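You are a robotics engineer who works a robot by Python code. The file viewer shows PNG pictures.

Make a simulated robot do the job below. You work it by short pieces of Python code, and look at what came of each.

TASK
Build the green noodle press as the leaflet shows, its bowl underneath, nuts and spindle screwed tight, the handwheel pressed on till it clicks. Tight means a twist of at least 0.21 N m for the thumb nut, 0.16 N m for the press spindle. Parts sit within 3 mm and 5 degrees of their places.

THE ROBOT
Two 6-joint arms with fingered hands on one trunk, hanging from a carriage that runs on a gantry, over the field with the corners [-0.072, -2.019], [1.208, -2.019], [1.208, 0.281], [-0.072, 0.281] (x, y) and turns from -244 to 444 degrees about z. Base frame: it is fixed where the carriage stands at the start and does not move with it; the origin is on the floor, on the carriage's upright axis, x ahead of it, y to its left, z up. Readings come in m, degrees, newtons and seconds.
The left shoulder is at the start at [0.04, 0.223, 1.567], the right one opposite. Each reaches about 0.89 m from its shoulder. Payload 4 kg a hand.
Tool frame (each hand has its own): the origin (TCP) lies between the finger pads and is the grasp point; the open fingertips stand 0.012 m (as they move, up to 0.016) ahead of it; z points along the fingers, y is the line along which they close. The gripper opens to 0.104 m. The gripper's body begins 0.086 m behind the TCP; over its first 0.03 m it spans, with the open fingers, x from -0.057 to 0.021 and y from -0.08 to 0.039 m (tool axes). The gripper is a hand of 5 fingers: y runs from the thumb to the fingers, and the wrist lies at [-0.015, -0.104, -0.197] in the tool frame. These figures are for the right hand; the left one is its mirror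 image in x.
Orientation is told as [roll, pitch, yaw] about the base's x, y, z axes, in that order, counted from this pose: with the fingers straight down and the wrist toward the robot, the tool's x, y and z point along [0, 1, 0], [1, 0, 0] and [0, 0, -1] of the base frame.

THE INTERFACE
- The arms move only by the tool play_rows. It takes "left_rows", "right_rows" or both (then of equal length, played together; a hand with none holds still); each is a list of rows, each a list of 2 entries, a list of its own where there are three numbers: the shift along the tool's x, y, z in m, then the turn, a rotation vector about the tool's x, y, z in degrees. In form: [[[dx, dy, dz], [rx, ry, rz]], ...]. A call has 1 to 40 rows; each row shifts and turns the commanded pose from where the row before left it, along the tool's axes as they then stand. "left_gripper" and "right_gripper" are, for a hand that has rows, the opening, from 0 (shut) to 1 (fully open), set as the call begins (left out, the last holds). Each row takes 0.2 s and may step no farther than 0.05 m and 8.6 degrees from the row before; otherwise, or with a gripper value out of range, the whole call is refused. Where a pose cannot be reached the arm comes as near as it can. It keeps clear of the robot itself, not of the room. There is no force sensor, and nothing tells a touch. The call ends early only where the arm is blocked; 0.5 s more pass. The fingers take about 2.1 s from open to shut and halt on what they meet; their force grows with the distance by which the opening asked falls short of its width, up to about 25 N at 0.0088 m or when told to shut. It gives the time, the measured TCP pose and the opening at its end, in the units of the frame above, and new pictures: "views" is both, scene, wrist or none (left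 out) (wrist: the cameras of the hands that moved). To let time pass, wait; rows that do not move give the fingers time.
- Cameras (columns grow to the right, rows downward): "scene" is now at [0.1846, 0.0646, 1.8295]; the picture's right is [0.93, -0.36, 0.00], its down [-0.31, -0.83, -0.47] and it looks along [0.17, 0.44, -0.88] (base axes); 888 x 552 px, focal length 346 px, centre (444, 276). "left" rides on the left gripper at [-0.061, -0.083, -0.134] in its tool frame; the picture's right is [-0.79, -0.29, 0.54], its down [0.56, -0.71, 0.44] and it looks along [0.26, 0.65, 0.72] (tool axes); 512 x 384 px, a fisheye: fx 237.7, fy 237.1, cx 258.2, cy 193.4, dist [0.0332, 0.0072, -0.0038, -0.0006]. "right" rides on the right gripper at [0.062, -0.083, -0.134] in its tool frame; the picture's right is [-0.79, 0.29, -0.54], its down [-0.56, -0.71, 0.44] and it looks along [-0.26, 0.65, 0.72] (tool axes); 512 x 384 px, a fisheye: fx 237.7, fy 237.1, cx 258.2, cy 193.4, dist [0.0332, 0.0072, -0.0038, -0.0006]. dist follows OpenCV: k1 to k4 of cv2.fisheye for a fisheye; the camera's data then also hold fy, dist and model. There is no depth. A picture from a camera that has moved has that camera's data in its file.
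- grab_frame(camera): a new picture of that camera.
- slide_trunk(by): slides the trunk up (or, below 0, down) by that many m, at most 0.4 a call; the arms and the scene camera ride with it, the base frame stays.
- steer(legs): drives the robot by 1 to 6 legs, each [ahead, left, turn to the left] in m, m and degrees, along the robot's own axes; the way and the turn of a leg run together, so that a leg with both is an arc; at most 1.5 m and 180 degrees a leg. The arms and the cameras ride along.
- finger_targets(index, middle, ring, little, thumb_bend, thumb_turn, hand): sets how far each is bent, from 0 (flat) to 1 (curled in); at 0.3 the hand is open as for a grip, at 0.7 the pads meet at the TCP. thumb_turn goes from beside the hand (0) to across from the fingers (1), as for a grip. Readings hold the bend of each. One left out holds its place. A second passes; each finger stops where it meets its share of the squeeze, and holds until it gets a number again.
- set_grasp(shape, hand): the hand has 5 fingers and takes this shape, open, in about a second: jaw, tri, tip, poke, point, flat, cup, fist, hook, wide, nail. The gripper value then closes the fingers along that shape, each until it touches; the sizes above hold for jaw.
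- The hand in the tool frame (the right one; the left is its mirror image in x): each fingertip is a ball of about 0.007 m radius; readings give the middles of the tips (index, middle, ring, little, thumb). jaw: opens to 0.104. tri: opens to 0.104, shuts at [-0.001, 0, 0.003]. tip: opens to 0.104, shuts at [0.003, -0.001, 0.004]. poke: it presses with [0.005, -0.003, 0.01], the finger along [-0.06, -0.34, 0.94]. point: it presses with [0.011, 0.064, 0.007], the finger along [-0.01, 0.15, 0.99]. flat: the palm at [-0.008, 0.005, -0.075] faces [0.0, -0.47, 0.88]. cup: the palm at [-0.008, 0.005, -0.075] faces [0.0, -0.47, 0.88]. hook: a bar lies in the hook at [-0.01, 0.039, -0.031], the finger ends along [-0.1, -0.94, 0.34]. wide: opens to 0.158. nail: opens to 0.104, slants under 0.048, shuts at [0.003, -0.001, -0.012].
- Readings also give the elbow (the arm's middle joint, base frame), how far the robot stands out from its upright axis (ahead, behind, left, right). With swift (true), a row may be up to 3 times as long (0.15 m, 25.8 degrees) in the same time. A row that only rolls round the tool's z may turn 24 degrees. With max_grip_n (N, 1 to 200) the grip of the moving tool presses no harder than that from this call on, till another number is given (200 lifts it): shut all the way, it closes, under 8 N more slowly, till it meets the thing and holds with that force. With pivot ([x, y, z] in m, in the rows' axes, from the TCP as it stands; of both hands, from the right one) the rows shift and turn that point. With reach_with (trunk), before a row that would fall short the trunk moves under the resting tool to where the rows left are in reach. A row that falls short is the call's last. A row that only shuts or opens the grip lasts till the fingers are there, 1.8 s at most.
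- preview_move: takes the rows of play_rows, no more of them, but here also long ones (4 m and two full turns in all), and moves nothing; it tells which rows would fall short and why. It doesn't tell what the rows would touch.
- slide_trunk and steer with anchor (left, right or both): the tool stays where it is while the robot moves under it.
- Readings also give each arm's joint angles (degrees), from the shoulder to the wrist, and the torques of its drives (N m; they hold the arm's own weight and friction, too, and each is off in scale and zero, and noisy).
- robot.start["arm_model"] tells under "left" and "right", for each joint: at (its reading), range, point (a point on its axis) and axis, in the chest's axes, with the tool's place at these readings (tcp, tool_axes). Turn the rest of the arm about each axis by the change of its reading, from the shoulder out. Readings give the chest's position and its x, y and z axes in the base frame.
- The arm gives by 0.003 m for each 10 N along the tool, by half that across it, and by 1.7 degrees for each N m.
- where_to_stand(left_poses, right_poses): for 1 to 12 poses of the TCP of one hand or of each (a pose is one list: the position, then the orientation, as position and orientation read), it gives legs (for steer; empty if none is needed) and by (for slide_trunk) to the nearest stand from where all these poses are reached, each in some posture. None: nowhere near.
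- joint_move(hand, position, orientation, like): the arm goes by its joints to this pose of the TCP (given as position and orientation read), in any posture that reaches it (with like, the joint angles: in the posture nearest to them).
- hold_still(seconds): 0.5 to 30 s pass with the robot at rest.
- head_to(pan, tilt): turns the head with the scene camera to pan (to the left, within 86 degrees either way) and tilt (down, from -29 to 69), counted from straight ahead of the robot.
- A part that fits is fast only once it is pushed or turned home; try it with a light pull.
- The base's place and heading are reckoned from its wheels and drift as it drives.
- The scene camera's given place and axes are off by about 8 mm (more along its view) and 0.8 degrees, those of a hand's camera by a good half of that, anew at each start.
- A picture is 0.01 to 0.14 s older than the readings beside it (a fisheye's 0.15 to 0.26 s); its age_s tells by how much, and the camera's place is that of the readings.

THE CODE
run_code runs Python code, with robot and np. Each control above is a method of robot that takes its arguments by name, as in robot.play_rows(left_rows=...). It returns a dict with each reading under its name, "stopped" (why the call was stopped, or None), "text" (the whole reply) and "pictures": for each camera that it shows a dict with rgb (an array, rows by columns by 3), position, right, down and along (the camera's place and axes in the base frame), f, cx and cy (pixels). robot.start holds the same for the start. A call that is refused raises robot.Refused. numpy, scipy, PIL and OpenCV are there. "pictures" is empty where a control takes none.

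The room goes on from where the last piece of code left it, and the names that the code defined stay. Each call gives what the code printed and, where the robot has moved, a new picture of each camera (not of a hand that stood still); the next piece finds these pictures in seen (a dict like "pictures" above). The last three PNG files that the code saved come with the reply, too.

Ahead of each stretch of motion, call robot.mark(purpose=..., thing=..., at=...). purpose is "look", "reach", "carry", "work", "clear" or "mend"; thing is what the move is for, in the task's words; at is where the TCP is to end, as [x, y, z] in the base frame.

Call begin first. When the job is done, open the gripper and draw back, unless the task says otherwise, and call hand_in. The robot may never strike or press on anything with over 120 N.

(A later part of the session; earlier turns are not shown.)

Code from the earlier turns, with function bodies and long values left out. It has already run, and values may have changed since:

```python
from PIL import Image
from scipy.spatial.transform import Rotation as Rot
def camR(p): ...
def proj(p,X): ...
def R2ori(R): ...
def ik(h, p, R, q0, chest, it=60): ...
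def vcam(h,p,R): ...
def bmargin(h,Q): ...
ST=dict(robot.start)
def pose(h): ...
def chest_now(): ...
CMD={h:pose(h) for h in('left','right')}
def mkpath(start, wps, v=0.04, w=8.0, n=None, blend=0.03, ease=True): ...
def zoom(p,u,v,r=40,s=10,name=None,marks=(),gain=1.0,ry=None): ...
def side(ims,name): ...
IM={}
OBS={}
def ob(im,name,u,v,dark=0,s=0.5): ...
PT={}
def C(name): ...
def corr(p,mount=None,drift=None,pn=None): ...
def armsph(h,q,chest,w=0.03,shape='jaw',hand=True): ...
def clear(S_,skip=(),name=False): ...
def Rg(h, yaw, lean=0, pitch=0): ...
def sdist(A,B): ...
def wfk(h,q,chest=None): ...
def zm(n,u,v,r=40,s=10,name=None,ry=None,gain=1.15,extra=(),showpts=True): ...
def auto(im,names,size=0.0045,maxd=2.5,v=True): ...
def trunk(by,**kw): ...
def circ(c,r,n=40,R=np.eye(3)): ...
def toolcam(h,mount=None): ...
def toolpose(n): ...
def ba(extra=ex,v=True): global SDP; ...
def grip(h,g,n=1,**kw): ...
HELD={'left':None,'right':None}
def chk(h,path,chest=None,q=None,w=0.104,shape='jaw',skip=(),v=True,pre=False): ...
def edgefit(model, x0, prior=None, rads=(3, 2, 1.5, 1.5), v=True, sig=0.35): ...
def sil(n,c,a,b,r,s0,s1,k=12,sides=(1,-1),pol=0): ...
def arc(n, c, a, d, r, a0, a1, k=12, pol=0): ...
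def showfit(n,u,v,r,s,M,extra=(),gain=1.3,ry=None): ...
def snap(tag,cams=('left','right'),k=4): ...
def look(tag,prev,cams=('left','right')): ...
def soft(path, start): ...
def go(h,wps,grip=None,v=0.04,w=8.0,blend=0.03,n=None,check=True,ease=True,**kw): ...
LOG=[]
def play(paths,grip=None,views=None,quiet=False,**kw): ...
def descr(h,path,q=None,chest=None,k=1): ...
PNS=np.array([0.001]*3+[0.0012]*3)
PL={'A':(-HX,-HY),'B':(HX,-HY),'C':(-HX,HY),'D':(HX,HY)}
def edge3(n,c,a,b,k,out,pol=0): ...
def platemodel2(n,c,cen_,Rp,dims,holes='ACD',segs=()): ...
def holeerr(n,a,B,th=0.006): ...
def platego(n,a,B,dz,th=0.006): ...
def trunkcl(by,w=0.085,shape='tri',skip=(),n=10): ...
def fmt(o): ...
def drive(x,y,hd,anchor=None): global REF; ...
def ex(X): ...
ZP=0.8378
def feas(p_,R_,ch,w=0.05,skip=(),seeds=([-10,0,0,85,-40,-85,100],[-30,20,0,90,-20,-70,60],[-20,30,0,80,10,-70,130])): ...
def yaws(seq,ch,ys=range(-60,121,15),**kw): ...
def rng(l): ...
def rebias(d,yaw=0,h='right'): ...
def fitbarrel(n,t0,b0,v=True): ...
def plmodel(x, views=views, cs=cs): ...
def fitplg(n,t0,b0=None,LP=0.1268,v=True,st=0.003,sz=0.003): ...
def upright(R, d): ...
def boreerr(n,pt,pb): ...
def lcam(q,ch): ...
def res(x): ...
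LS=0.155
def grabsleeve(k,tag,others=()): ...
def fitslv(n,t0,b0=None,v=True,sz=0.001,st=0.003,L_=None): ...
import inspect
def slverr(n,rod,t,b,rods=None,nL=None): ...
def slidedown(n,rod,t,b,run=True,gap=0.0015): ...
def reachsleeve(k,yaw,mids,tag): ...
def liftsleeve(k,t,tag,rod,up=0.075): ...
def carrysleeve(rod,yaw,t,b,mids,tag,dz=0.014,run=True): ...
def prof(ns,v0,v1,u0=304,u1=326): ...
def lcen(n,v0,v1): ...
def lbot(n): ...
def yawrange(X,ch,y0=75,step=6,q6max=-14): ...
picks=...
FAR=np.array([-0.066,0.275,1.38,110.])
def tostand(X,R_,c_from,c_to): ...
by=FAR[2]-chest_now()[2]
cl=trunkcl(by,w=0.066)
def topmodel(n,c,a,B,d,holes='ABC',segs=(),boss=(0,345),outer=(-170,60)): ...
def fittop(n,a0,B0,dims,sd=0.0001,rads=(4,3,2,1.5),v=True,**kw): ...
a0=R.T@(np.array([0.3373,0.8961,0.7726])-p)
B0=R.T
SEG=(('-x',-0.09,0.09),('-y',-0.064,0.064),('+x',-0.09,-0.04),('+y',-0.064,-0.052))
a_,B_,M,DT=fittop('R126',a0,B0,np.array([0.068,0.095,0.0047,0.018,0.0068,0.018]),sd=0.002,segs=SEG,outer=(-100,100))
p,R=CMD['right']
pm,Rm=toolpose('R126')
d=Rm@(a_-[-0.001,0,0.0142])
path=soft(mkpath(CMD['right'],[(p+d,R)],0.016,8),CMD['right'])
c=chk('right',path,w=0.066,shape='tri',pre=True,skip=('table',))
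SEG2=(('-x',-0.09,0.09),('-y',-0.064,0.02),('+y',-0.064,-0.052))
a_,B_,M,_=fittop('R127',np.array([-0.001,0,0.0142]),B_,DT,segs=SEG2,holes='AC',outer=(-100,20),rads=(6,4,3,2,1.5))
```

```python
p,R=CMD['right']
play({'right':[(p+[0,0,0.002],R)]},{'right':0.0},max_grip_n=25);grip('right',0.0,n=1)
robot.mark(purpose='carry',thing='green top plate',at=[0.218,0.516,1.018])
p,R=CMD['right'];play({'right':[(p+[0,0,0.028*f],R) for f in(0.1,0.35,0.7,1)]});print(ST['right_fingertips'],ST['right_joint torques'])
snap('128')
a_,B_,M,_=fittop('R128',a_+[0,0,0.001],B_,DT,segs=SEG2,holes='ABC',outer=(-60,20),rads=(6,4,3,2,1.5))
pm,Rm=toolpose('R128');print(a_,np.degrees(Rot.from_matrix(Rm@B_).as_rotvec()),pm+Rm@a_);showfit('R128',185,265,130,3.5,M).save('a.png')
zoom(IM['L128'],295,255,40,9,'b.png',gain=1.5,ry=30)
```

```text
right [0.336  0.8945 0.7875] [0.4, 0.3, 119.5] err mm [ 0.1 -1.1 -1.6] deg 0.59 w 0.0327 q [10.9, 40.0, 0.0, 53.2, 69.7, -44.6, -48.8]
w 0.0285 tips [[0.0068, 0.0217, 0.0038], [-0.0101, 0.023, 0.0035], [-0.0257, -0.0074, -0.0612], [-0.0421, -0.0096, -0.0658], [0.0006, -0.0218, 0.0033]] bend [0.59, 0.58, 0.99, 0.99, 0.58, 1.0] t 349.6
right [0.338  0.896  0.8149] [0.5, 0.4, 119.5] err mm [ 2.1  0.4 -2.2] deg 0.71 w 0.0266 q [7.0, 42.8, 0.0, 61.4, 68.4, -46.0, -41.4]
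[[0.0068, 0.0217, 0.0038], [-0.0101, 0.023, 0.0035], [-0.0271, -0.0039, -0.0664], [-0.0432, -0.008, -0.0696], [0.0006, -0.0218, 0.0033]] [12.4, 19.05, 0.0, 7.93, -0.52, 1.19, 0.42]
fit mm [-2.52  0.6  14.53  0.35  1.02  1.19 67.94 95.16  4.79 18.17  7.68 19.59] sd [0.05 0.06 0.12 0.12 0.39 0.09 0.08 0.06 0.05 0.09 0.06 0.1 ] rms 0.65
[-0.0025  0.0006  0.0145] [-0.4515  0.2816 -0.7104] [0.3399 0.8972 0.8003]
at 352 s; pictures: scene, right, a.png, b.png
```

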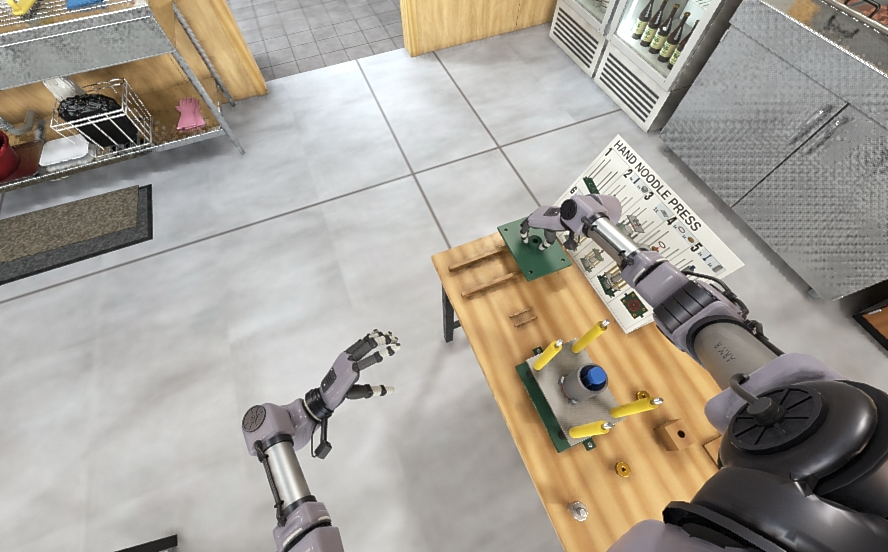

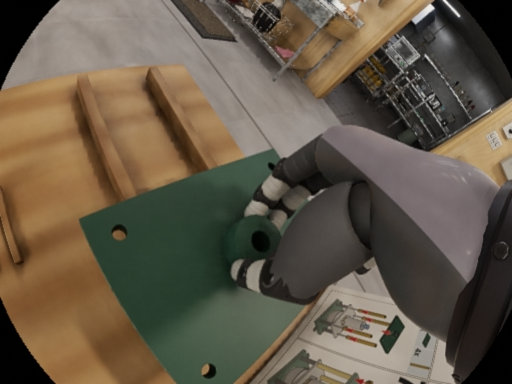

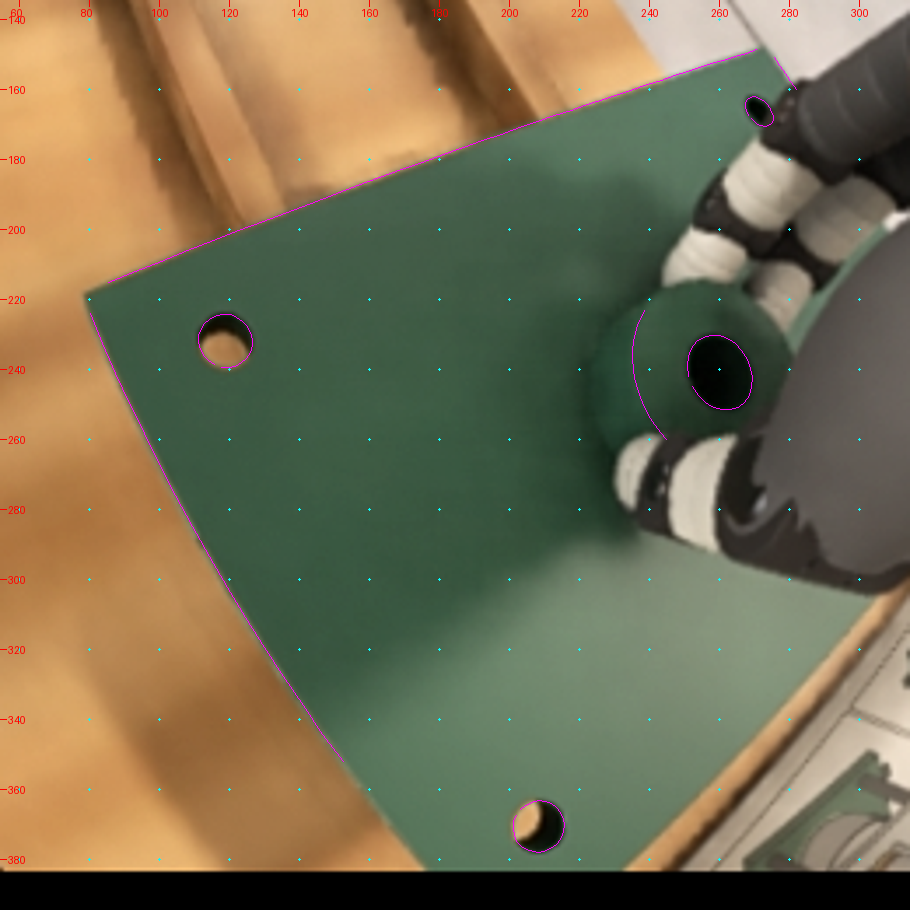

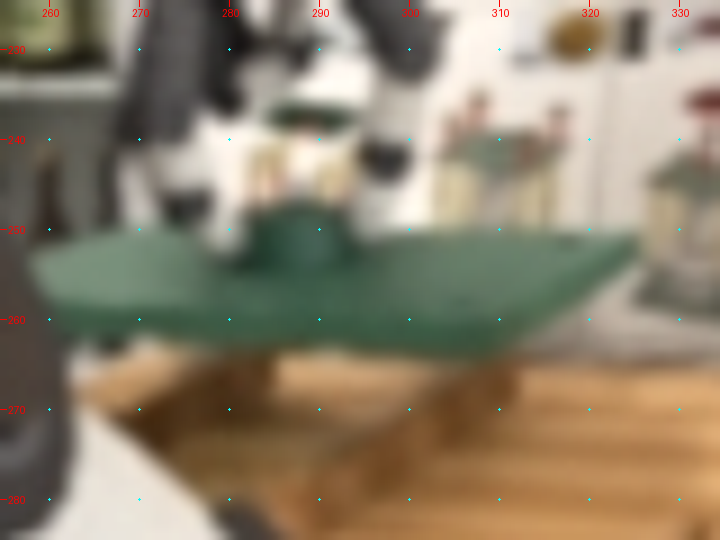

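```python
NST=np.array([-0.068,-0.07,1.44,104.])
from PIL import ImageDraw
from scipy.ndimage import distance_transform_edt
m=Image.new('L',(512,384),0);ImageDraw.Draw(m).polygon([(0,150),(30,155),(130,118),(195,116),(255,158),(263,175),(242,196),(234,205),(256,250),(264,265),(292,283),(306,310),(302,330),(235,320),(200,297),(155,247),(130,292),(80,322),(70,384),(0,384)],fill=1)
yy,xx=np.mgrid[:384,:512];free=(np.array(m)==0)&(np.hypot(xx-258,yy-193)<275);free[[0,-1]]=0;free[:,[0,-1]]=0;DFREE=distance_transform_edt(free)
TG=np.array([PT['t'+k]+[0,0,d] for k in 'ABCD' for d in(-0.03,0.03)]+[[0.218,0.516,0.98],[0.218,0.516,1.12]])
RS=[]
for k in 'AC':
    q=feas(np.r_[PT['t'+k][:2],1.02],Rg('right',105),NST,skip=('A','B','C','D','yA','yB','yC','yD'))
    for sg in(-1,1):
        q2=q.copy()
        for y in range(0,91,15): q2=ik('right',np.r_[PT['t'+k][:2],1.02],Rg('right',105+sg*y),q2,NST)[0];RS.append(armsph('right',q2,NST,0.05,'tri'))
for k in('sp','n3','n4'):
    q=feas(np.array(picks[k]),Rg('right',150),NST);RS.append(armsph('right',q,NST,0.05,'tri'))
RS=np.vstack(RS);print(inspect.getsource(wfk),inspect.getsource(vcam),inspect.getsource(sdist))
qL0=np.array(ST['left_joint angles'])
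def lscore(q,v=False):
    p,R=wfk('left',q,NST)[:2];c=vcam('left',p,R);uv=proj(c,TG)
    ins=(uv[:,0]>0)&(uv[:,0]<511)&(uv[:,1]>0)&(uv[:,1]<383)
    if not ins.all(): return 50+np.abs(uv-[380,230]).mean()/10
    fr=DFREE[uv[:,1].astype(int),uv[:,0].astype(int)].min();S_=armsph('left',q,NST,0.104,'jaw');cl=clear(S_);dr=sdist(S_,RS);dist=np.linalg.norm(c['position']-[0.218,0.516,1.02]);mg=bmargin('left',q[None])[0]
    roll=abs(np.degrees(np.arcsin(c['right'][2])))
    if v: print(q.round(),'tcp',p.round(3),R2ori(R).round(),'cam',c['position'].round(3),'free',fr,'cl',round(cl,3),'dr',round(dr,3),'dist',round(dist,3),'mg',mg.round(),'roll',round(roll),uv.round().astype(int).tolist())
    return dist*10+max(0,15-fr)*0.2+max(0,0.09-cl)*100+max(0,0.07-dr)*100+max(0,8-mg)*0.2+max(0,abs(c['position'][2]-1.04)-0.015)*40+np.abs(q-qL0).sum()*0.002+roll*0.004
rng=np.random.default_rng(0);res=[]
for s0 in([17,-13,0,30,110,-43,-108],list(qL0),[25,-5,0,60,100,-60,-90],[30,-5,0,50,100,-60,-90]):
    q=np.array(s0,float);b=lscore(q)
    for it in range(900):
        d=rng.normal(size=7)*(12 if it<300 else 4)*(rng.random(7)<0.5);d[2]=0;s=lscore(q+d)
        if s<b: q=q+d;b=s
    print(round(b,2));lscore(q,True);res.append((b,q))
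```

```text
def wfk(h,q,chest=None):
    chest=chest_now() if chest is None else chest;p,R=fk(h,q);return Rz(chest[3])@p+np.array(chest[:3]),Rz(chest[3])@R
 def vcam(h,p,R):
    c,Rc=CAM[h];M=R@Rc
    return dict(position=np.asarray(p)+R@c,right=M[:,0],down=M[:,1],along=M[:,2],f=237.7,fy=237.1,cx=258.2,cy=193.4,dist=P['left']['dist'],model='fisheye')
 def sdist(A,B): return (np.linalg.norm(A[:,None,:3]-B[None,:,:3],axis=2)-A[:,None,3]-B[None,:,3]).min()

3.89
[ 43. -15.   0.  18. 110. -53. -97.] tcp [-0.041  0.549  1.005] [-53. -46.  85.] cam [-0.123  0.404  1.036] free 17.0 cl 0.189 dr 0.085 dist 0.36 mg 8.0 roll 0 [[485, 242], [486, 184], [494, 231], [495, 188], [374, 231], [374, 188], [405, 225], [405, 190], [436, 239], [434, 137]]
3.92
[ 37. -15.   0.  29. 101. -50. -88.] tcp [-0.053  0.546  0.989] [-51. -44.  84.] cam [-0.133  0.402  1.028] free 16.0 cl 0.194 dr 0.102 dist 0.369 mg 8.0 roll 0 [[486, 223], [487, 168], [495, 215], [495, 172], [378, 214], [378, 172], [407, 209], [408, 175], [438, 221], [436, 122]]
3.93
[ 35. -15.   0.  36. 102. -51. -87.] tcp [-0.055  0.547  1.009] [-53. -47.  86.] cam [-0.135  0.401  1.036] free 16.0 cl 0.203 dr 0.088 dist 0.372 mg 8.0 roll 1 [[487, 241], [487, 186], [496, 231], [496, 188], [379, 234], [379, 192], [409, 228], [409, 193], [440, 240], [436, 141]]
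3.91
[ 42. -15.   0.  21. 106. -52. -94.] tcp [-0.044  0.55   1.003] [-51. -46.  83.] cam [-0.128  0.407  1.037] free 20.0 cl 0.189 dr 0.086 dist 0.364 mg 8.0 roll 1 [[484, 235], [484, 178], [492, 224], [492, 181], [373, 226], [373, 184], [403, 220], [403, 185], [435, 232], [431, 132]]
at 352 s; pictures: none, as the robot has not moved
```

```python
def ls2(q):
    p,R=wfk('left',q,NST);uv=proj(vcam('left',p,R),TG);return lscore(q)+max(0,uv[:,0].max()-465)*0.05+max(0,36-q[3])*0.1+max(0,-13-q[1])*0.2
q=res[2][1].copy();b=ls2(q)
for it in range(1200):
    d=rng.normal(size=7)*4*(rng.random(7)<0.5);d[2]=0;s=ls2(q+d)
    if s<b: q=q+d;b=s
lscore(q,True);qLo=q
c0=np.array(chest_now())
# first the trunk goes up to the height of the next stand, so plan in that frame
TH=0.012
rc=np.mean([PT['t'+k] for k in 'ABCD'],0);Ry=np.eye(3)
Rt=Ry@B_.T;Xt=rc+[0,0,TH+0.04]-Rt@a_;print(Xt,R2ori(Rt))
PR=tostand(Xt,Rt,NST,c0);print(PR[0],R2ori(PR[1]))
PLf=wfk('left',qLo,c0);print(PLf[0],R2ori(PLf[1]))
g=np.array([[x,y,-0.006] for x in np.linspace(-0.062,0.062,7) for y in np.linspace(-0.089,0.089,9)]);HELD['right']=np.c_[g@B_.T+a_,np.full(len(g),0.009)]
p,R=CMD['right']
pR=soft(mkpath(CMD['right'],[(p+[-0.01,0,0.08],R),PR],0.025,5,blend=0.04),CMD['right']);chk('right',pR,w=0.04,shape='tri',pre=True,skip=('table',));descr('right',pR)
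pL=soft(mkpath(CMD['left'],[PLf],0.03,6,n=len(pR)),CMD['left']);print(len(pR),len(pL));chk('left',pL,pre=True);descr('left',pL)
```

```text
[ 34. -13.   0.  37. 105. -60. -88.] tcp [-0.062  0.523  1.021] [-57. -52.  84.] cam [-0.157  0.383  1.033] free 47.0 cl 0.21 dr 0.077 dist 0.398 mg 10.0 roll 0 [[453, 255], [452, 206], [464, 246], [463, 208], [355, 252], [355, 213], [383, 246], [383, 214], [412, 256], [407, 166]]
[0.2161 0.5141 1.0858] [  0.0742   0.1629 120.1992]
[0.154  0.8855 1.0262] [  0.0742   0.1629 126.0149]
[-0.1234  0.8658  0.9611] [-57.4314 -51.7601  89.693 ]
chk right n 15 err 0.0000 margin 33 step 6 clear 0.068 D row 0 end [  6.  43.   0. 111.  47. -74.  -1.] held 0.060 leaflet row 0 | every row is in reach
[0.335 0.896 0.826] [  0.   0. 120.] [  5.  44.  66.  68. -46. -38.]
[0.332 0.896 0.845] [  0.   0. 120.] [  2.  46.  70.  67. -46. -34.]
[0.329 0.896 0.868] [  0.   0. 120.] [ -0.  49.  76.  66. -47. -29.]
[0.321 0.895 0.89 ] [  0.   0. 120.] [ -2.  51.  81.  66. -47. -23.]
[0.307 0.895 0.909] [  0.   0. 120.] [ -4.  53.  86.  64. -48. -18.]
[0.289 0.893 0.925] [  0.   0. 121.] [ -5.  53.  91.  62. -50. -14.]
[0.27  0.892 0.939] [  0.   0. 122.] [ -5.  53.  94.  59. -52. -11.]
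[0.252 0.891 0.953] [  0.   0. 122.] [ -4.  53.  98.  57. -54.  -8.]
[0.233 0.89  0.967] [  0.   0. 123.] [ -3.  52. 101.  55. -57.  -5.]
[0.214 0.889 0.981] [  0.   0. 124.] [ -2.  51. 104.  53. -60.  -4.]
[0.195 0.888 0.995] [  0.   0. 125.] [  0.  49. 107.  51. -64.  -2.]
[0.177 0.887 1.009] [  0.   0. 125.] [  2.  46. 109.  50. -69.  -1.]
[0.162 0.886 1.021] [  0.   0. 126.] [  5.  44. 111.  48. -72.  -1.]
[0.156 0.886 1.025] [  0.   0. 126.] [  5.  43. 111.  47. -74.  -1.]
[0.154 0.886 1.026] [  0.   0. 126.] [  6.  43. 111.  47. -74.  -1.]
15 16
chk left n 16 err 0.0001 margin 10 step 2 clear 0.115 table row 0 end [ 33. -13.   0.  37. 105. -60. -88.]  | every row is in reach
[-0.134  0.697  0.911] [-50. -51.  56.] [ 20.  -8.  55.  91. -90. -76.]
[-0.133  0.707  0.914] [-51. -51.  58.] [ 21.  -8.  54.  91. -88. -76.]
[-0.132  0.72   0.918] [-51. -51.  60.] [ 21.  -9.  54.  92. -86. -76.]
[-0.131  0.733  0.922] [-52. -51.  63.] [ 22.  -9.  53.  93. -83. -76.]
[-0.131  0.746  0.926] [-52. -51.  66.] [ 23.  -9.  52.  93. -81. -77.]
[-0.13   0.759  0.93 ] [-53. -51.  68.] [ 23. -10.  51.  94. -79. -77.]
[-0.129  0.772  0.934] [-53. -52.  71.] [ 24. -10.  50.  95. -77. -78.]
[-0.128  0.785  0.937] [-54. -52.  73.] [ 25. -10.  49.  96. -74. -78.]
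[-0.127  0.798  0.941] [-55. -52.  76.] [ 26. -11.  48.  97. -72. -79.]
[-0.127  0.811  0.945] [-55. -52.  79.] [ 27. -11.  47.  98. -69. -80.]
[-0.126  0.824  0.949] [-56. -52.  81.] [ 28. -12.  45.  99. -67. -81.]
[-0.125  0.837  0.953] [-56. -52.  84.] [ 30. -12.  43. 101. -65. -83.]
[-0.124  0.85   0.957] [-57. -52.  87.] [ 31. -13.  41. 102. -63. -85.]
[-0.124  0.861  0.96 ] [-57. -52.  89.] [ 33. -13.  38. 104. -61. -87.]
[-0.123  0.865  0.961] [-57. -52.  89.] [ 33. -13.  37. 105. -60. -87.]
[-0.123  0.866  0.961] [-57. -52.  90.] [ 33. -13.  37. 105. -60. -88.]
at 352 s; pictures: scene
```

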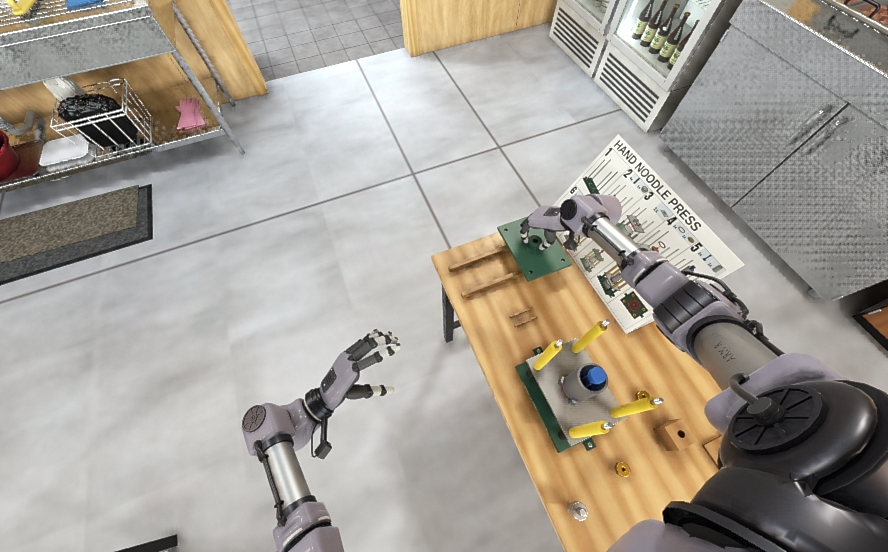

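```python
pR=soft(mkpath(CMD['right'],[(p+[-0.01,0,0.08],R),PR],0.025,5,blend=0.04,n=15),CMD['right']);print(len(pR),len(pL))
while len(pR)<len(pL): pR.append(pR[-1])
play({'right':pR,'left':pL})
trunk(float(NST[2]-chest_now()[2]))
snap('129',cams=('right',))
a2,B2,M,_=fittop('R129',a_,B_,DT,segs=SEG2,holes='ABC',outer=(-60,20),rads=(3,2,1.5));print(a2-a_,np.degrees(Rot.from_matrix(B2@B_.T).as_rotvec()),ST['right_fingertips'])
qR=np.array(ST['right_joint angles']);qL=np.array(ST['left_joint angles']);c0=np.array(chest_now())
for f in np.linspace(0,1,9):
    ch=c0+(np.r_[NST[:2],c0[2],NST[3]]-c0)*f;pp,RR=wfk('right',qR,ch);H=HELD['right']
    print([np.round(clear(S_),3) for S_ in(armsph('right',qR,ch,0.04,'tri'),armsph('left',qL,ch,0.104,'jaw'),np.c_[H[:,:3]@RR.T+pp,H[:,3]])],end=' | ')
```

```text
16 16
right [0.1578 0.8879 1.0244] [0.6, 0.8, 125.5] err mm [ 3.8  2.4 -1.8] deg 0.98 w 0.0269 q [6.0, 43.6, 0.0, 110.7, 47.9, -74.4, -0.6]
left [-0.1229  0.8658  0.963 ] [-57.5, -51.6, 89.5] err mm [0.5 0.  1.9] deg 0.30 w 0.1037 q [32.5, -13.3, 0.0, 38.9, 103.9, -59.9, -86.2]
trunk [-0.0697, 0.2754, 1.441] 0.061100000000000154
left [-0.1221  0.8653  1.022 ] [-57.5, -51.6, 89.5] err mm [ 1.3 -0.5  0.8] deg 0.30 w 0.1037 q [32.8, -13.3, 0.0, 38.5, 104.0, -60.0, -86.4]
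right [0.1575 0.8869 1.0841] [0.6, 0.8, 125.5] err mm [ 3.5  1.4 -2.2] deg 0.98 w 0.0269 q [6.0, 43.5, 0.0, 110.6, 47.9, -74.4, -0.7]
fit mm [-2.84  0.49 14.8  -0.29  0.14  0.99 67.98 95.33  4.78 18.17  7.68 19.57] sd [0.06 0.06 0.13 0.13 0.4  0.09 0.08 0.06 0.05 0.09 0.06 0.09] rms 0.56
[-0.0003 -0.0001  0.0003] [-0.1649  0.0777  0.5666] [[0.0071, 0.0216, 0.0032], [-0.0104, 0.0223, 0.0048], [-0.0271, -0.0039, -0.0664], [-0.0432, -0.008, -0.0696], [0.0006, -0.0218, 0.0033]]
[np.float64(0.144), np.float64(0.214), np.float64(0.199)] | [np.float64(0.14), np.float64(0.214), np.float64(0.154)] | [np.float64(0.14), np.float64(0.214), np.float64(0.11)] | [np.float64(0.14), np.float64(0.214), np.float64(0.07)] | [np.float64(0.104), np.float64(0.214), np.float64(0.042)] | [np.float64(0.078), np.float64(0.214), np.float64(0.038)] | [np.float64(0.065), np.float64(0.214), np.float64(0.038)] | [np.float64(0.06), np.float64(0.214), np.float64(0.037)] | [np.float64(0.078), np.float64(0.214), np.float64(0.037)] |
at 357 s; pictures: scene, right, left
```

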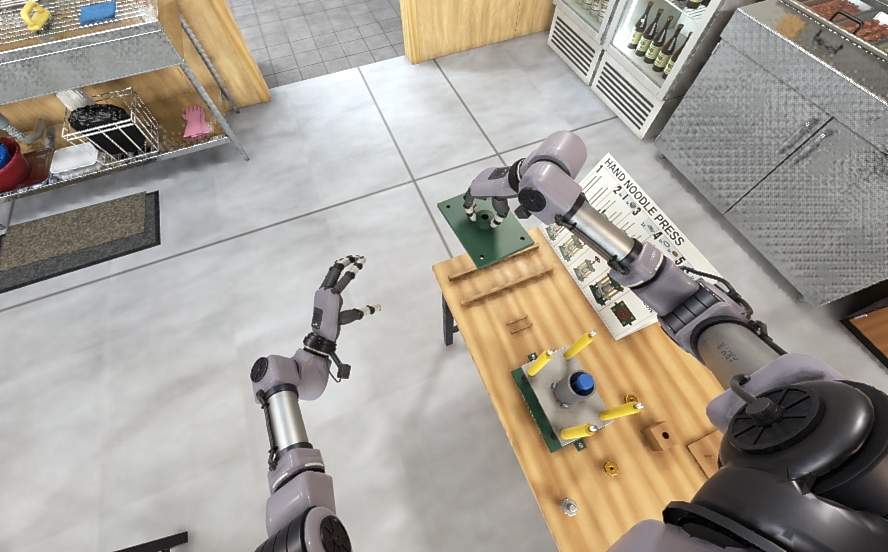

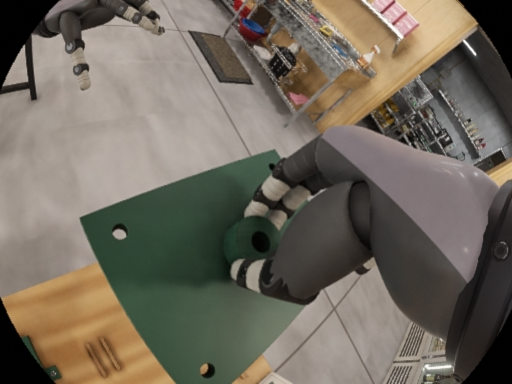

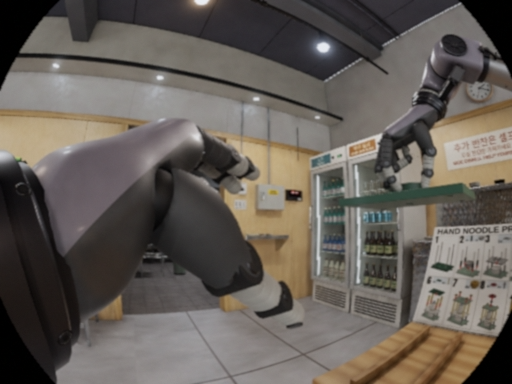

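```python
a_,B_=a2,B2
drive(*NST[[0,1,3]])
snap('130')
a_,B_,M,_=fittop('R130',a_,B_,DT,segs=SEG2,holes='ABC',outer=(-60,20),rads=(3,2,1.5));print(a_)
zm('R130',160,290,130,3.6,'a.png',ry=94,gain=1.3)
zm('L130',410,240,90,5,'b.png',ry=90,gain=1.4)
```

```text
None [ -0.0639  -0.0716   1.4398 104.1822]
left [-0.0582  0.5202  1.0231] [-57.5, -51.7, 83.9] err mm [ 1.2 -1.   1.9] deg 0.23 w 0.1037 q [32.8, -13.3, 0.0, 38.4, 104.0, -60.0, -86.4]
right [0.2231 0.5143 1.0849] [0.5, 0.8, 119.9] err mm [ 4.5  0.7 -1.4] deg 0.91 w 0.0268 q [6.0, 43.5, 0.0, 110.6, 47.9, -74.4, -0.6]
fit mm [-2.77  0.49 14.96 -0.03  1.04  0.24 67.99 95.15  4.78 18.17  7.67 19.59] sd [0.05 0.05 0.12 0.12 0.36 0.09 0.08 0.07 0.05 0.09 0.05 0.09] rms 0.6
[-0.0028  0.0005  0.015 ]
at 359 s; pictures: scene, right, left, a.png, b.png
```

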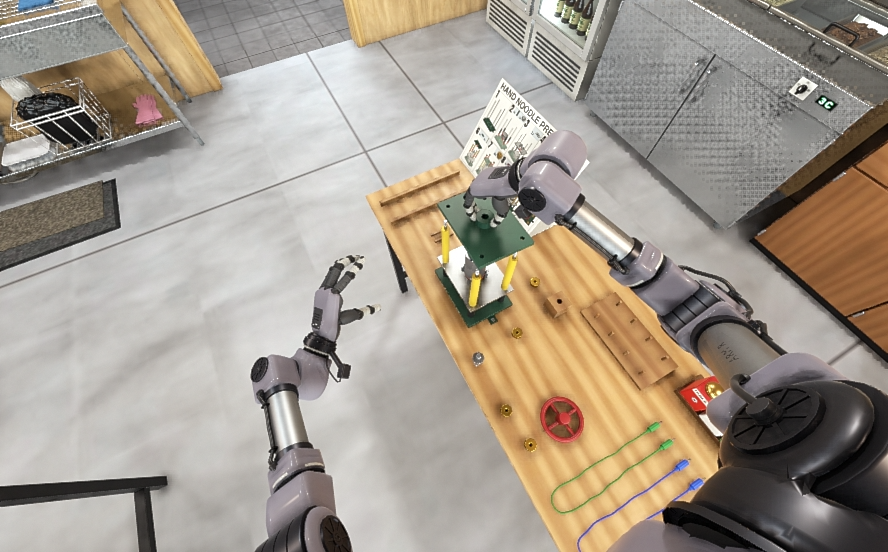

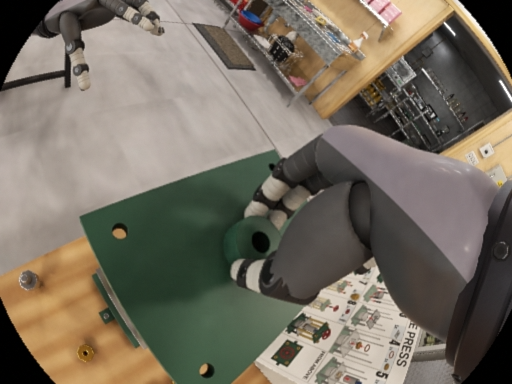

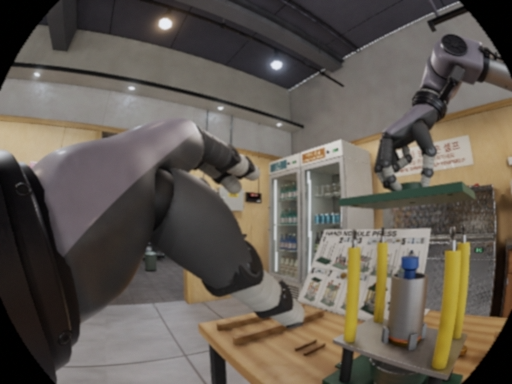

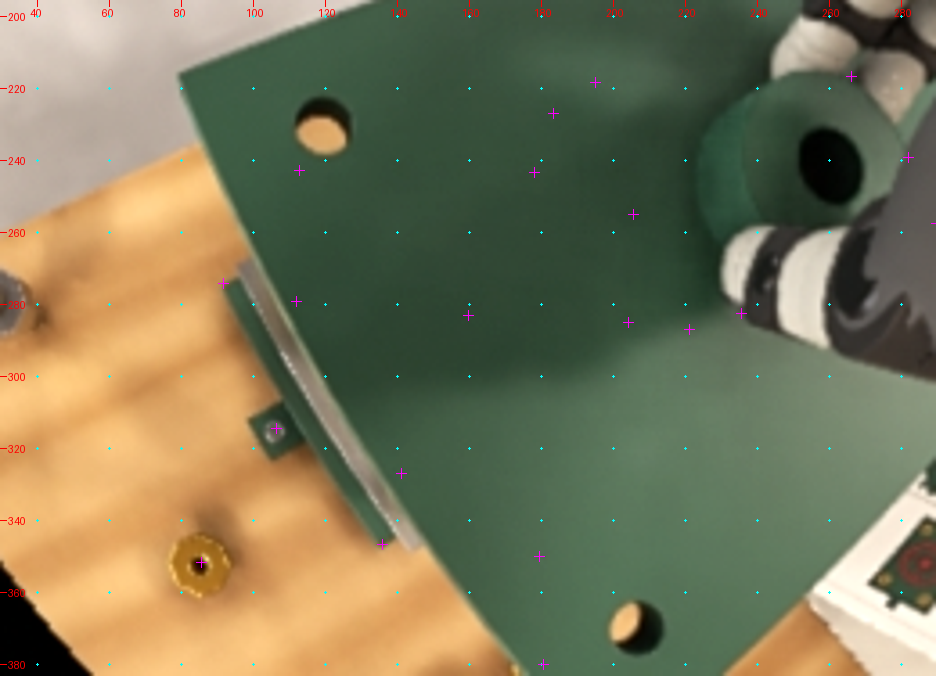

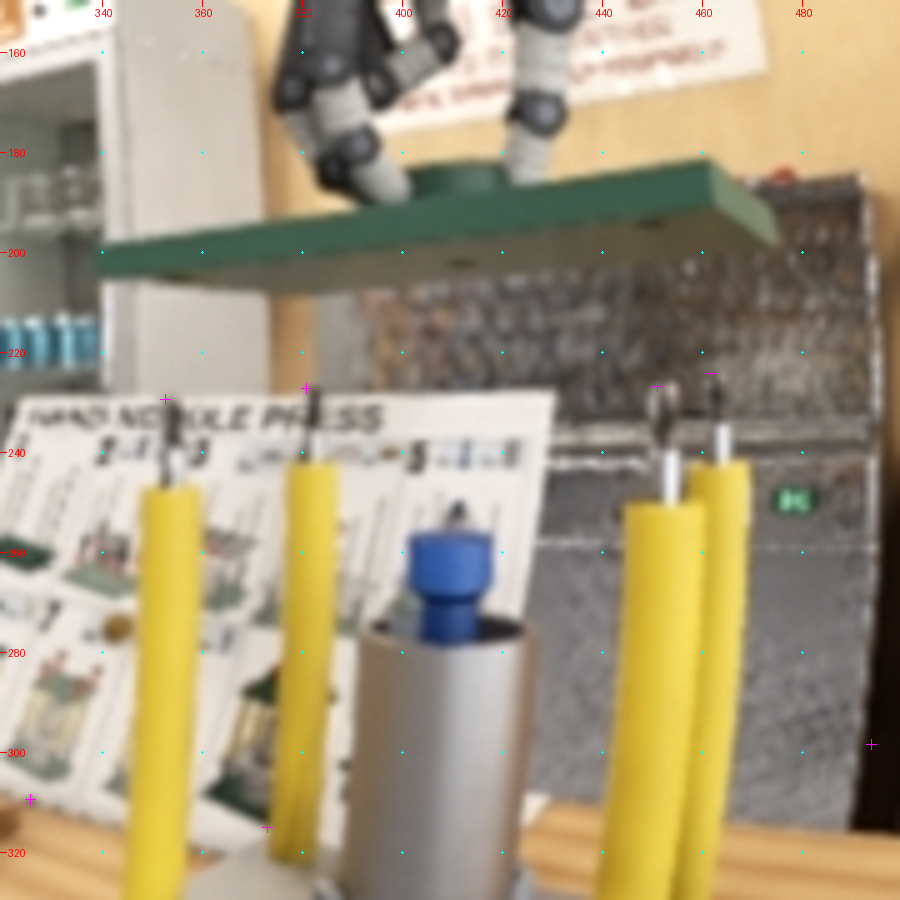

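```python
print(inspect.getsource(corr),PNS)
for k in('gA','gB','gC','gD','boss'): PT.get(k)
side([zm('R130',110,320,42,9,gain=1.2),zm('R130',30,280,22,14,gain=1.2)],'a.png')
side([zm('L130',368,236,26,14,gain=1.5,ry=20),zm('L130',457,236,20,14,gain=1.5,ry=20)],'b.png')
```

```text
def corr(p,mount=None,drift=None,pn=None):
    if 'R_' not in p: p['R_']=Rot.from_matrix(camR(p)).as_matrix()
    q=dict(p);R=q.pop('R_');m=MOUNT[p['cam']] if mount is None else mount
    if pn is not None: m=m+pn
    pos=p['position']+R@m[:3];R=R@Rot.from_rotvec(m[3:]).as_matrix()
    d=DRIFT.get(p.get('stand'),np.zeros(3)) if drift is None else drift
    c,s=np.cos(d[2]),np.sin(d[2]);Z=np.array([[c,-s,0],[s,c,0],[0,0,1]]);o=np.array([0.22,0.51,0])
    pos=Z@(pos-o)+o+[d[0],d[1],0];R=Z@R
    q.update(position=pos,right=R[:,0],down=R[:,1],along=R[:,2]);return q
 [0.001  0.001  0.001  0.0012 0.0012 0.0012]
at 359 s; pictures: a.png, b.png
```

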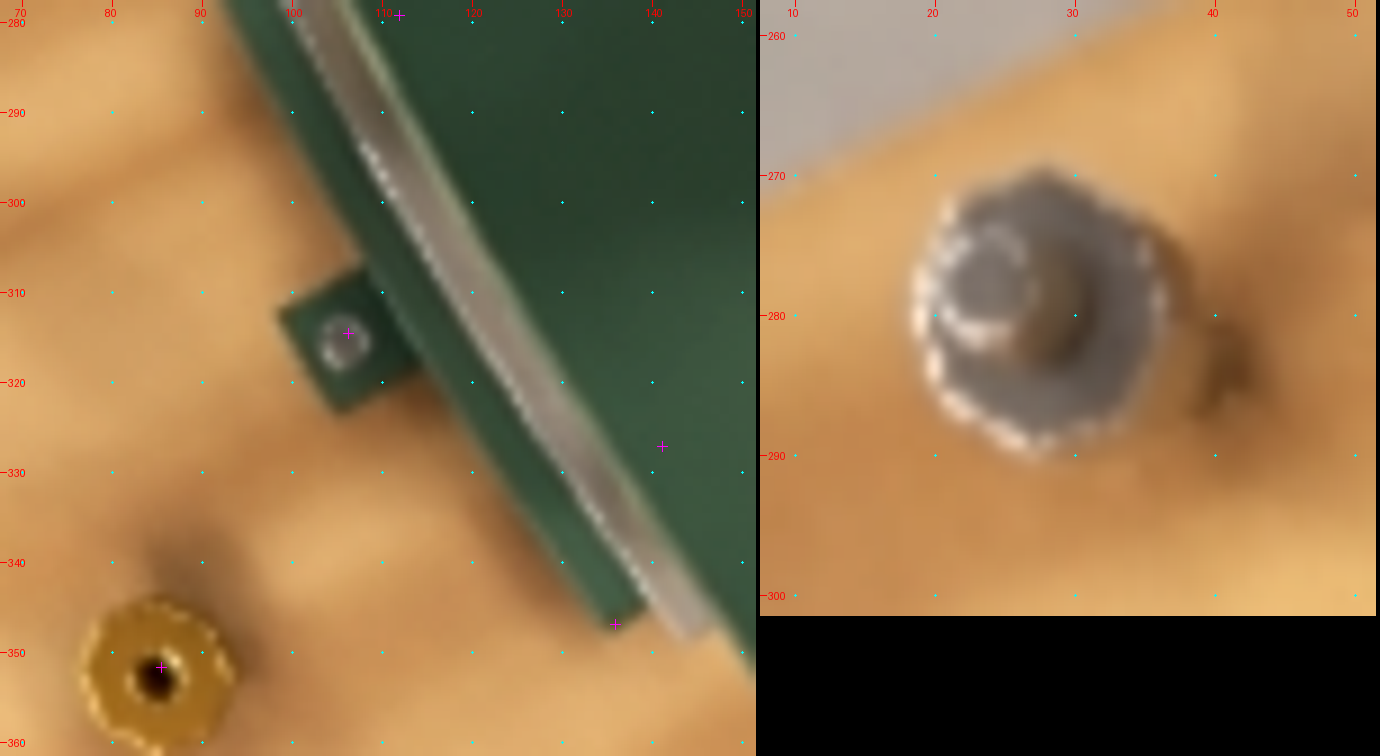

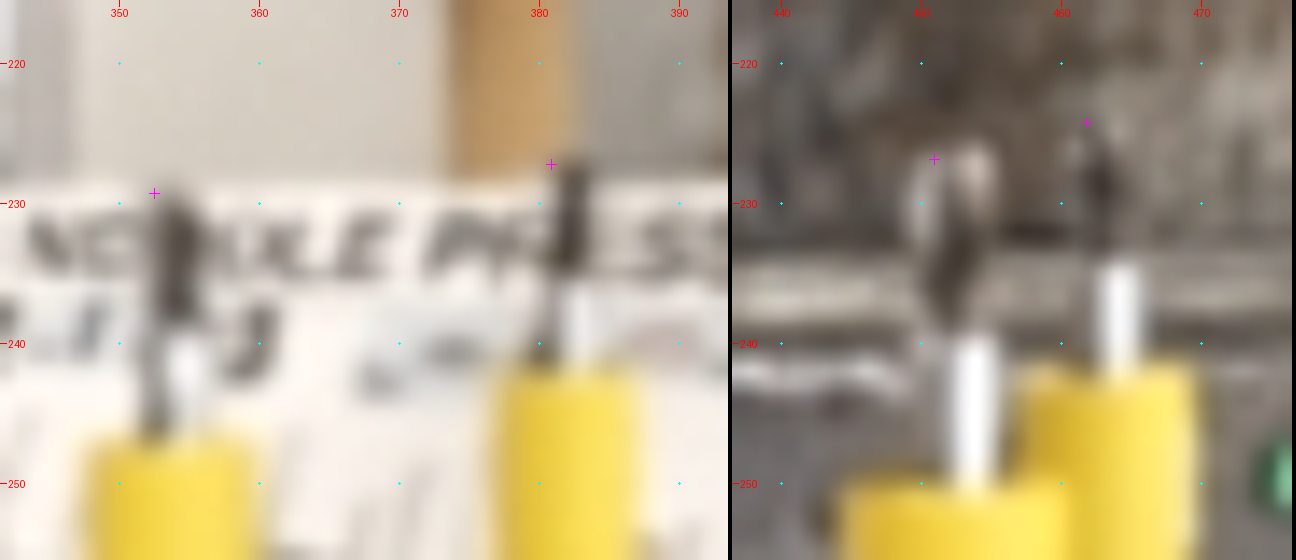

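```python
ob('R130','sR',105.8,315.4,s=0.4);auto('R130',['n2'],maxd=3);ob('R130','bB',135.5,348.0,s=0.6)
ob('L130','tC',353.9,229.3,s=0.5);ob('L130','tD',382.2,227.0,s=0.5);ob('L130','tA',452.1,226.2,s=0.5);ob('L130','tB',463.0,224.0,s=0.7)
ba(ex,v=False)
ZS=ZP+LS
def dcam(c,x):
    q=dict(c);R=Rot.from_rotvec(x[3:6]*10).as_matrix()@camR(c);q.update(position=c['position']+x[:3],right=R[:,0],down=R[:,1],along=R[:,2]);return q
def slvmodel(n,c,r,ztop=0.985):
    M=[]
    for k,sd_ in(('A',(1,-1)),('B',None),('C',(1,-1)),('D',(1,-1))):
        a=np.r_[PT['t'+k][:2],ztop];b=np.r_[a[:2],0.93 if k=='D' else 0.87]
        m=sil(n,c,a,b,r,0,1,14)
        if k=='B': m=[max(m,key=lambda t:t[1][:,0].mean())]
        if k=='A': m=[min(m,key=lambda t:t[1][:,0].mean())]
        M+=m
    return M
def sidemodel(n,c,cen_,Rp):
    X=lambda a,b,z:cen_+Rp@[a,b,z];W,L_=DT[0],DT[1];e=lambda *a:edge3(n,c,*a)
    return (e(X(-W,L_,-0.002),X(-W,L_,-TH+0.002),6,Rp[:,1])+e(X(W,-L_,-0.002),X(W,-L_,-TH+0.002),6,-Rp[:,1])+e(X(-W,-L_,-0.002),X(-W,-L_,-TH+0.002),6,-Rp[:,1])
      +e(X(-W,0.09,0),X(-W,0.045,0),8,Rp[:,2])+e(X(-W,-0.05,0),X(-W,-0.09,0),8,Rp[:,2])+e(X(-W,0.09,-TH),X(-W,-0.09,-TH),20,-Rp[:,2]))
def fitside(nL,nR,a,B,v=True,ztop=0.985):
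    c=C(nL);p,R=toolpose(nR);c0_=p+R@a;Rp=R@B
    def model(x): return slvmodel(nL,dcam(c,x),x[6],ztop)+sidemodel(nL,dcam(c,x),c0_+x[7:10],Rp)
    x=edgefit(model,np.r_[np.zeros(6),0.01,0,0,0],prior=lambda y:np.r_[y[:3]/0.001,y[3:6]/0.0002,(y[6]-0.01)/0.0005,y[7:10]/0.003],v=v);return x[7:10],model(x)
rc,Ry=holeerr('R130',a_,B_,TH)
o,M=fitside('L130','R130',a_,B_);showfit('L130',410,250,80,5.5,M).save('a.png')
```

```text
R130 n2(-0.6,1.2)
 big R124 gA [0.9 0.5]
holes-tips mm {'A': [5.1, 2.0, 40.4], 'B': [5.1, 0.6, 39.2], 'C': [7.5, 1.8, 38.0], 'D': [7.7, 0.3, 36.8]} rot [-0.9   0.72 -0.96]
fit mm [ 1.47  0.26  0.07 -0.01 -0.05  0.04  9.89  1.19  0.01 -0.62] sd [0.43 0.42 0.95 0.11 0.18 0.1  0.08 1.76 0.34 1.12] rms 0.61
at 359 s; pictures: a.png
```

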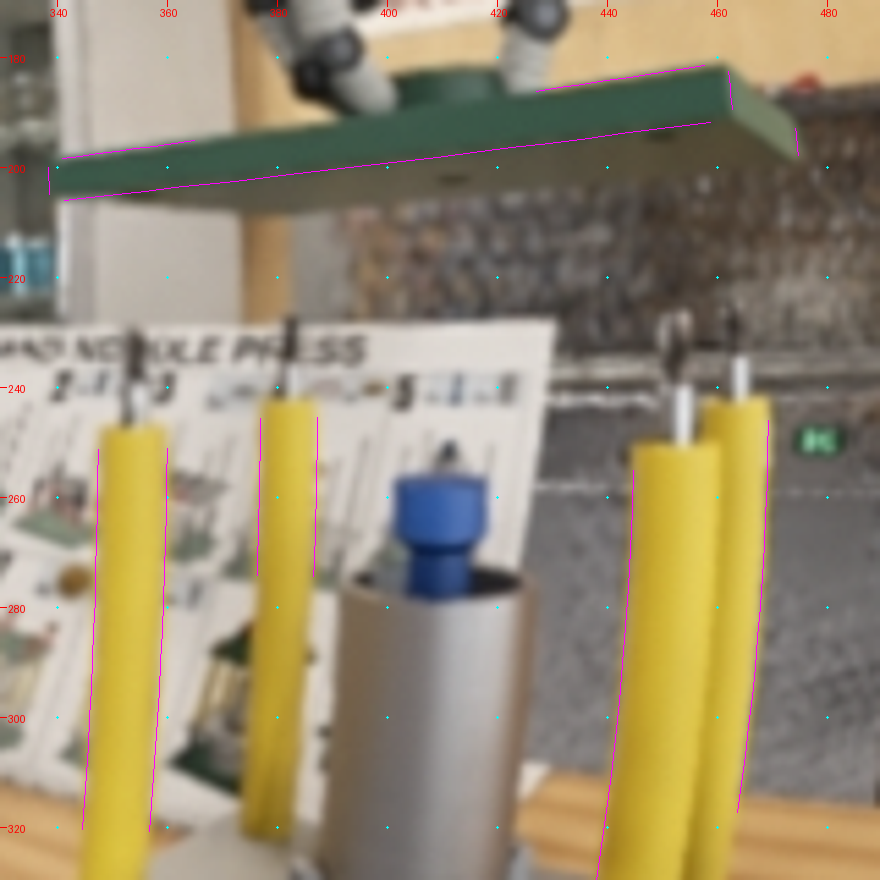

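```python
tg=platego('R130',a_,B_,0.006,TH)
mid=(tg[0]+[0,0,0.016],tg[1])
go('right',[mid,tg],v=0.011,blend=0.006)
def plook(tag,prev):
    global a_,B_,rc,Ry
    look(tag,prev)
    a_,B_,M,_=fittop('R'+tag,a_,B_,DT,segs=SEG2,holes='ABC',outer=(-60,20),rads=(3,2,1.5));print(a_,[n for (i,n) in OBS if i=='R'+tag])
    rc,Ry=holeerr('R'+tag,a_,B_,TH)
    o,M2=fitside('L'+tag,'R'+tag,a_,B_);showfit('L'+tag,410,235,80,5.5,M2).crop((0,200,880,700)).save('a.png')
    c=C('R'+tag);ex_=[proj(c,circ(PT['t'+k],0.004)) for k in 'AB'];pm,Rm=toolpose('R'+tag)
    ex_+=[proj(c,circ(pm+Rm@(a_+B_@[*PL[k],-TH]),0.0047,R=Rm@B_)) for k in 'AB']
    side([zoom(IM['R'+tag],*proj(c,PT['t'+k]),16,16,marks=ex_,gain=1.3) for k in 'AB'],'b.png')
plook('131','130')
```

```text
right [0.2147 0.5126 1.0539] [-0.7, 0.4, 120.9] err mm [2.7 0.6 0.2] deg 0.83 w 0.0268 q [4.8, 38.5, 0.0, 108.6, 43.2, -72.7, -4.8]
 big R124 gA [0.9 0.5]
fit mm [-2.73  0.45 15.03  0.01  0.17  0.13 67.98 95.12  4.78 18.19  7.67 19.58] sd [0.05 0.05 0.11 0.11 0.35 0.08 0.08 0.06 0.04 0.08 0.05 0.09] rms 0.58
[-0.0027  0.0004  0.015 ] ['sR', 'n2']
holes-tips mm {'A': [-1.1, -2.4, 7.5], 'B': [-1.0, -2.4, 7.8], 'C': [-0.8, -2.5, 7.3], 'D': [-0.6, -2.6, 7.5]} rot [-0.12 -0.09 -0.13]
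fit mm [ 0.98 -0.16  0.13  0.07 -0.07 -0.12  9.87 -7.2  -0.84 -1.21] sd [0.44 0.45 0.95 0.13 0.18 0.11 0.08 0.66 0.32 1.1 ] rms 0.75
at 361 s; pictures: scene, right, a.png, b.png
```

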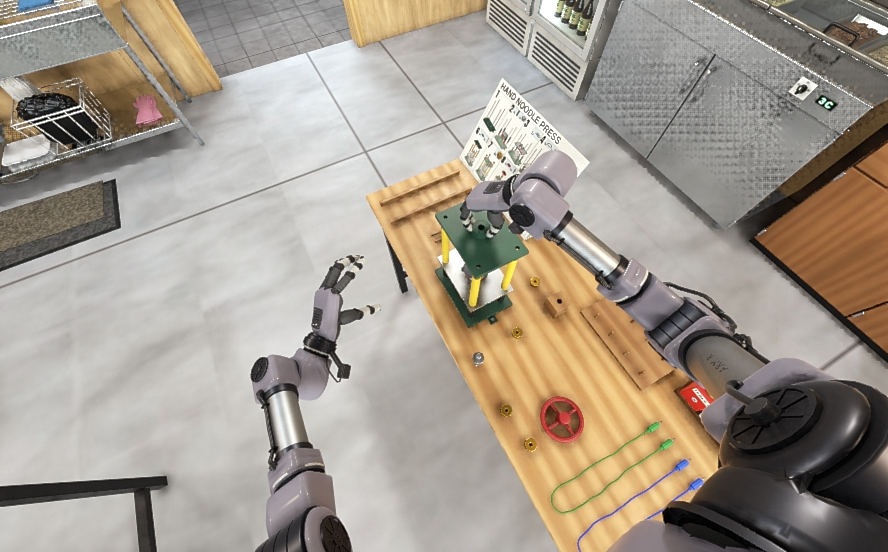

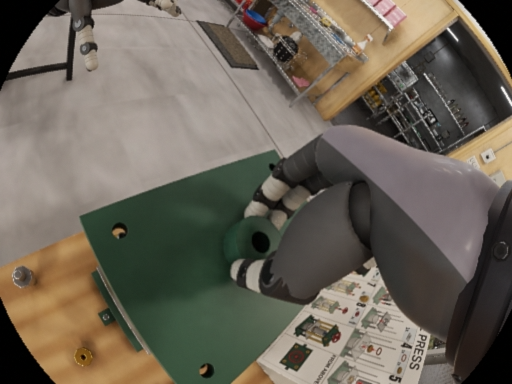

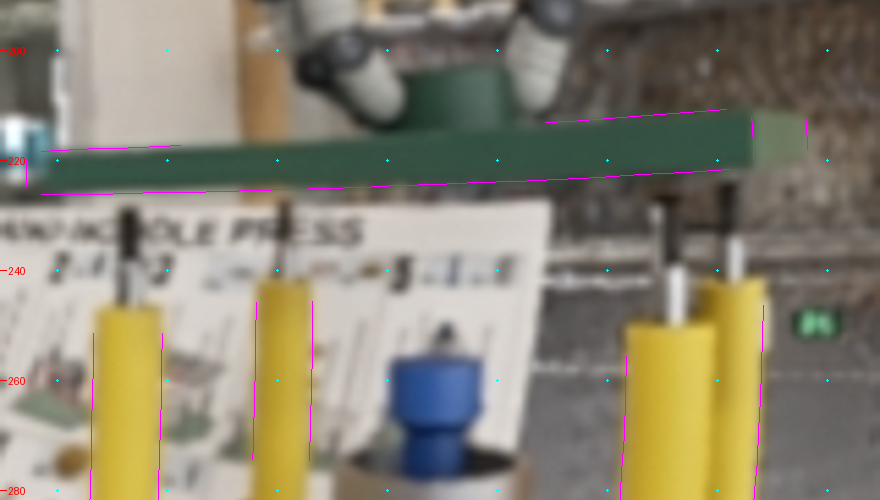

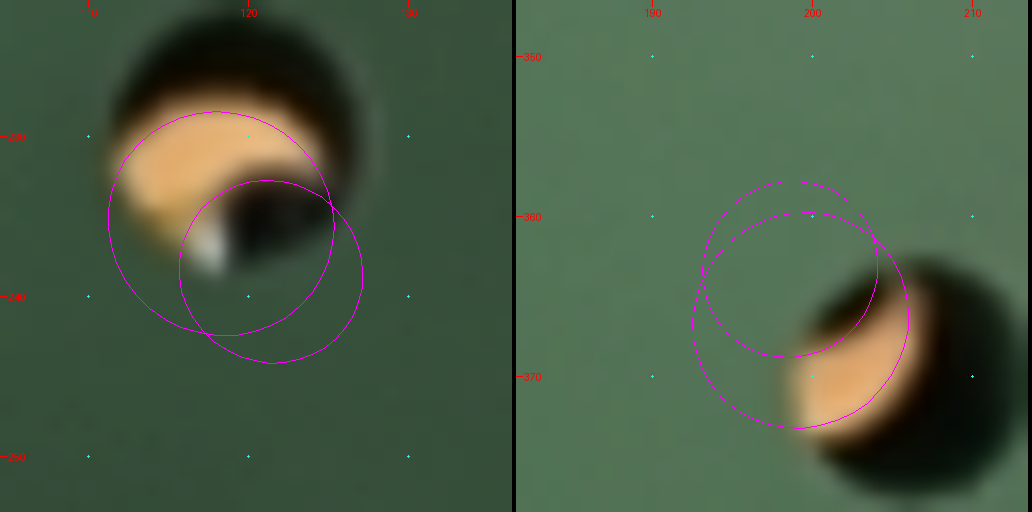

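```python
import cv2
def thruhole(n,a,B,v=True):
    c=C(n);pm,Rm=toolpose(n);an=np.radians(np.arange(0,360,8));keep_={}
    for k in 'AB':
        polys=[proj(c,circ(pm+Rm@(a+B@[*PL[k],z]),0.0048,R=Rm@B)).astype(np.float32) for z in(0,-TH)]
        uv=proj(c,PT['t'+k]+0.004*np.c_[np.cos(an),np.sin(an),0*an]);out=PT['t'+k]-c['position']
        keep_[k]=[i for i in range(len(an)) if min(cv2.pointPolygonTest(P_,(float(uv[i,0]),float(uv[i,1])),True) for P_ in polys)>1.3 and np.cos(an[i])*out[0]+np.sin(an[i])*out[1]>-0.2*np.hypot(*out[:2])]
    def model(x):
        M=[]
        for k in 'AB':
            if not keep_[k]: continue
            e=np.c_[np.cos(an),np.sin(an),0*an][keep_[k]];X=PT['t'+k]+[x[0],x[1],0];uv=proj(c,X+0.004*e);nr=proj(c,X+0.0041*e)-uv;nr/=np.linalg.norm(nr,axis=1,keepdims=True);M.append((n,uv,nr,1))
        return M
    print({k:len(v_) for k,v_ in keep_.items()})
    x=edgefit(model,[0,0],prior=lambda y:y/0.002,rads=(2,1.5,1.5),v=v);return x,model(x)
o,M=thruhole('R131',a_,B_)
c=C('R131');side([showfit('R131',*proj(c,PT['t'+k]),16,16,M) for k in 'AB'],'b.png')
zoom(IM['L131'],345,225,20,16,'a.png',gain=1.6)
```

```text
{'A': 10, 'B': 6}
fit mm [0.09 0.93] sd [0.08 0.22] rms 0.87
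at 361 s; pictures: b.png, a.png
```

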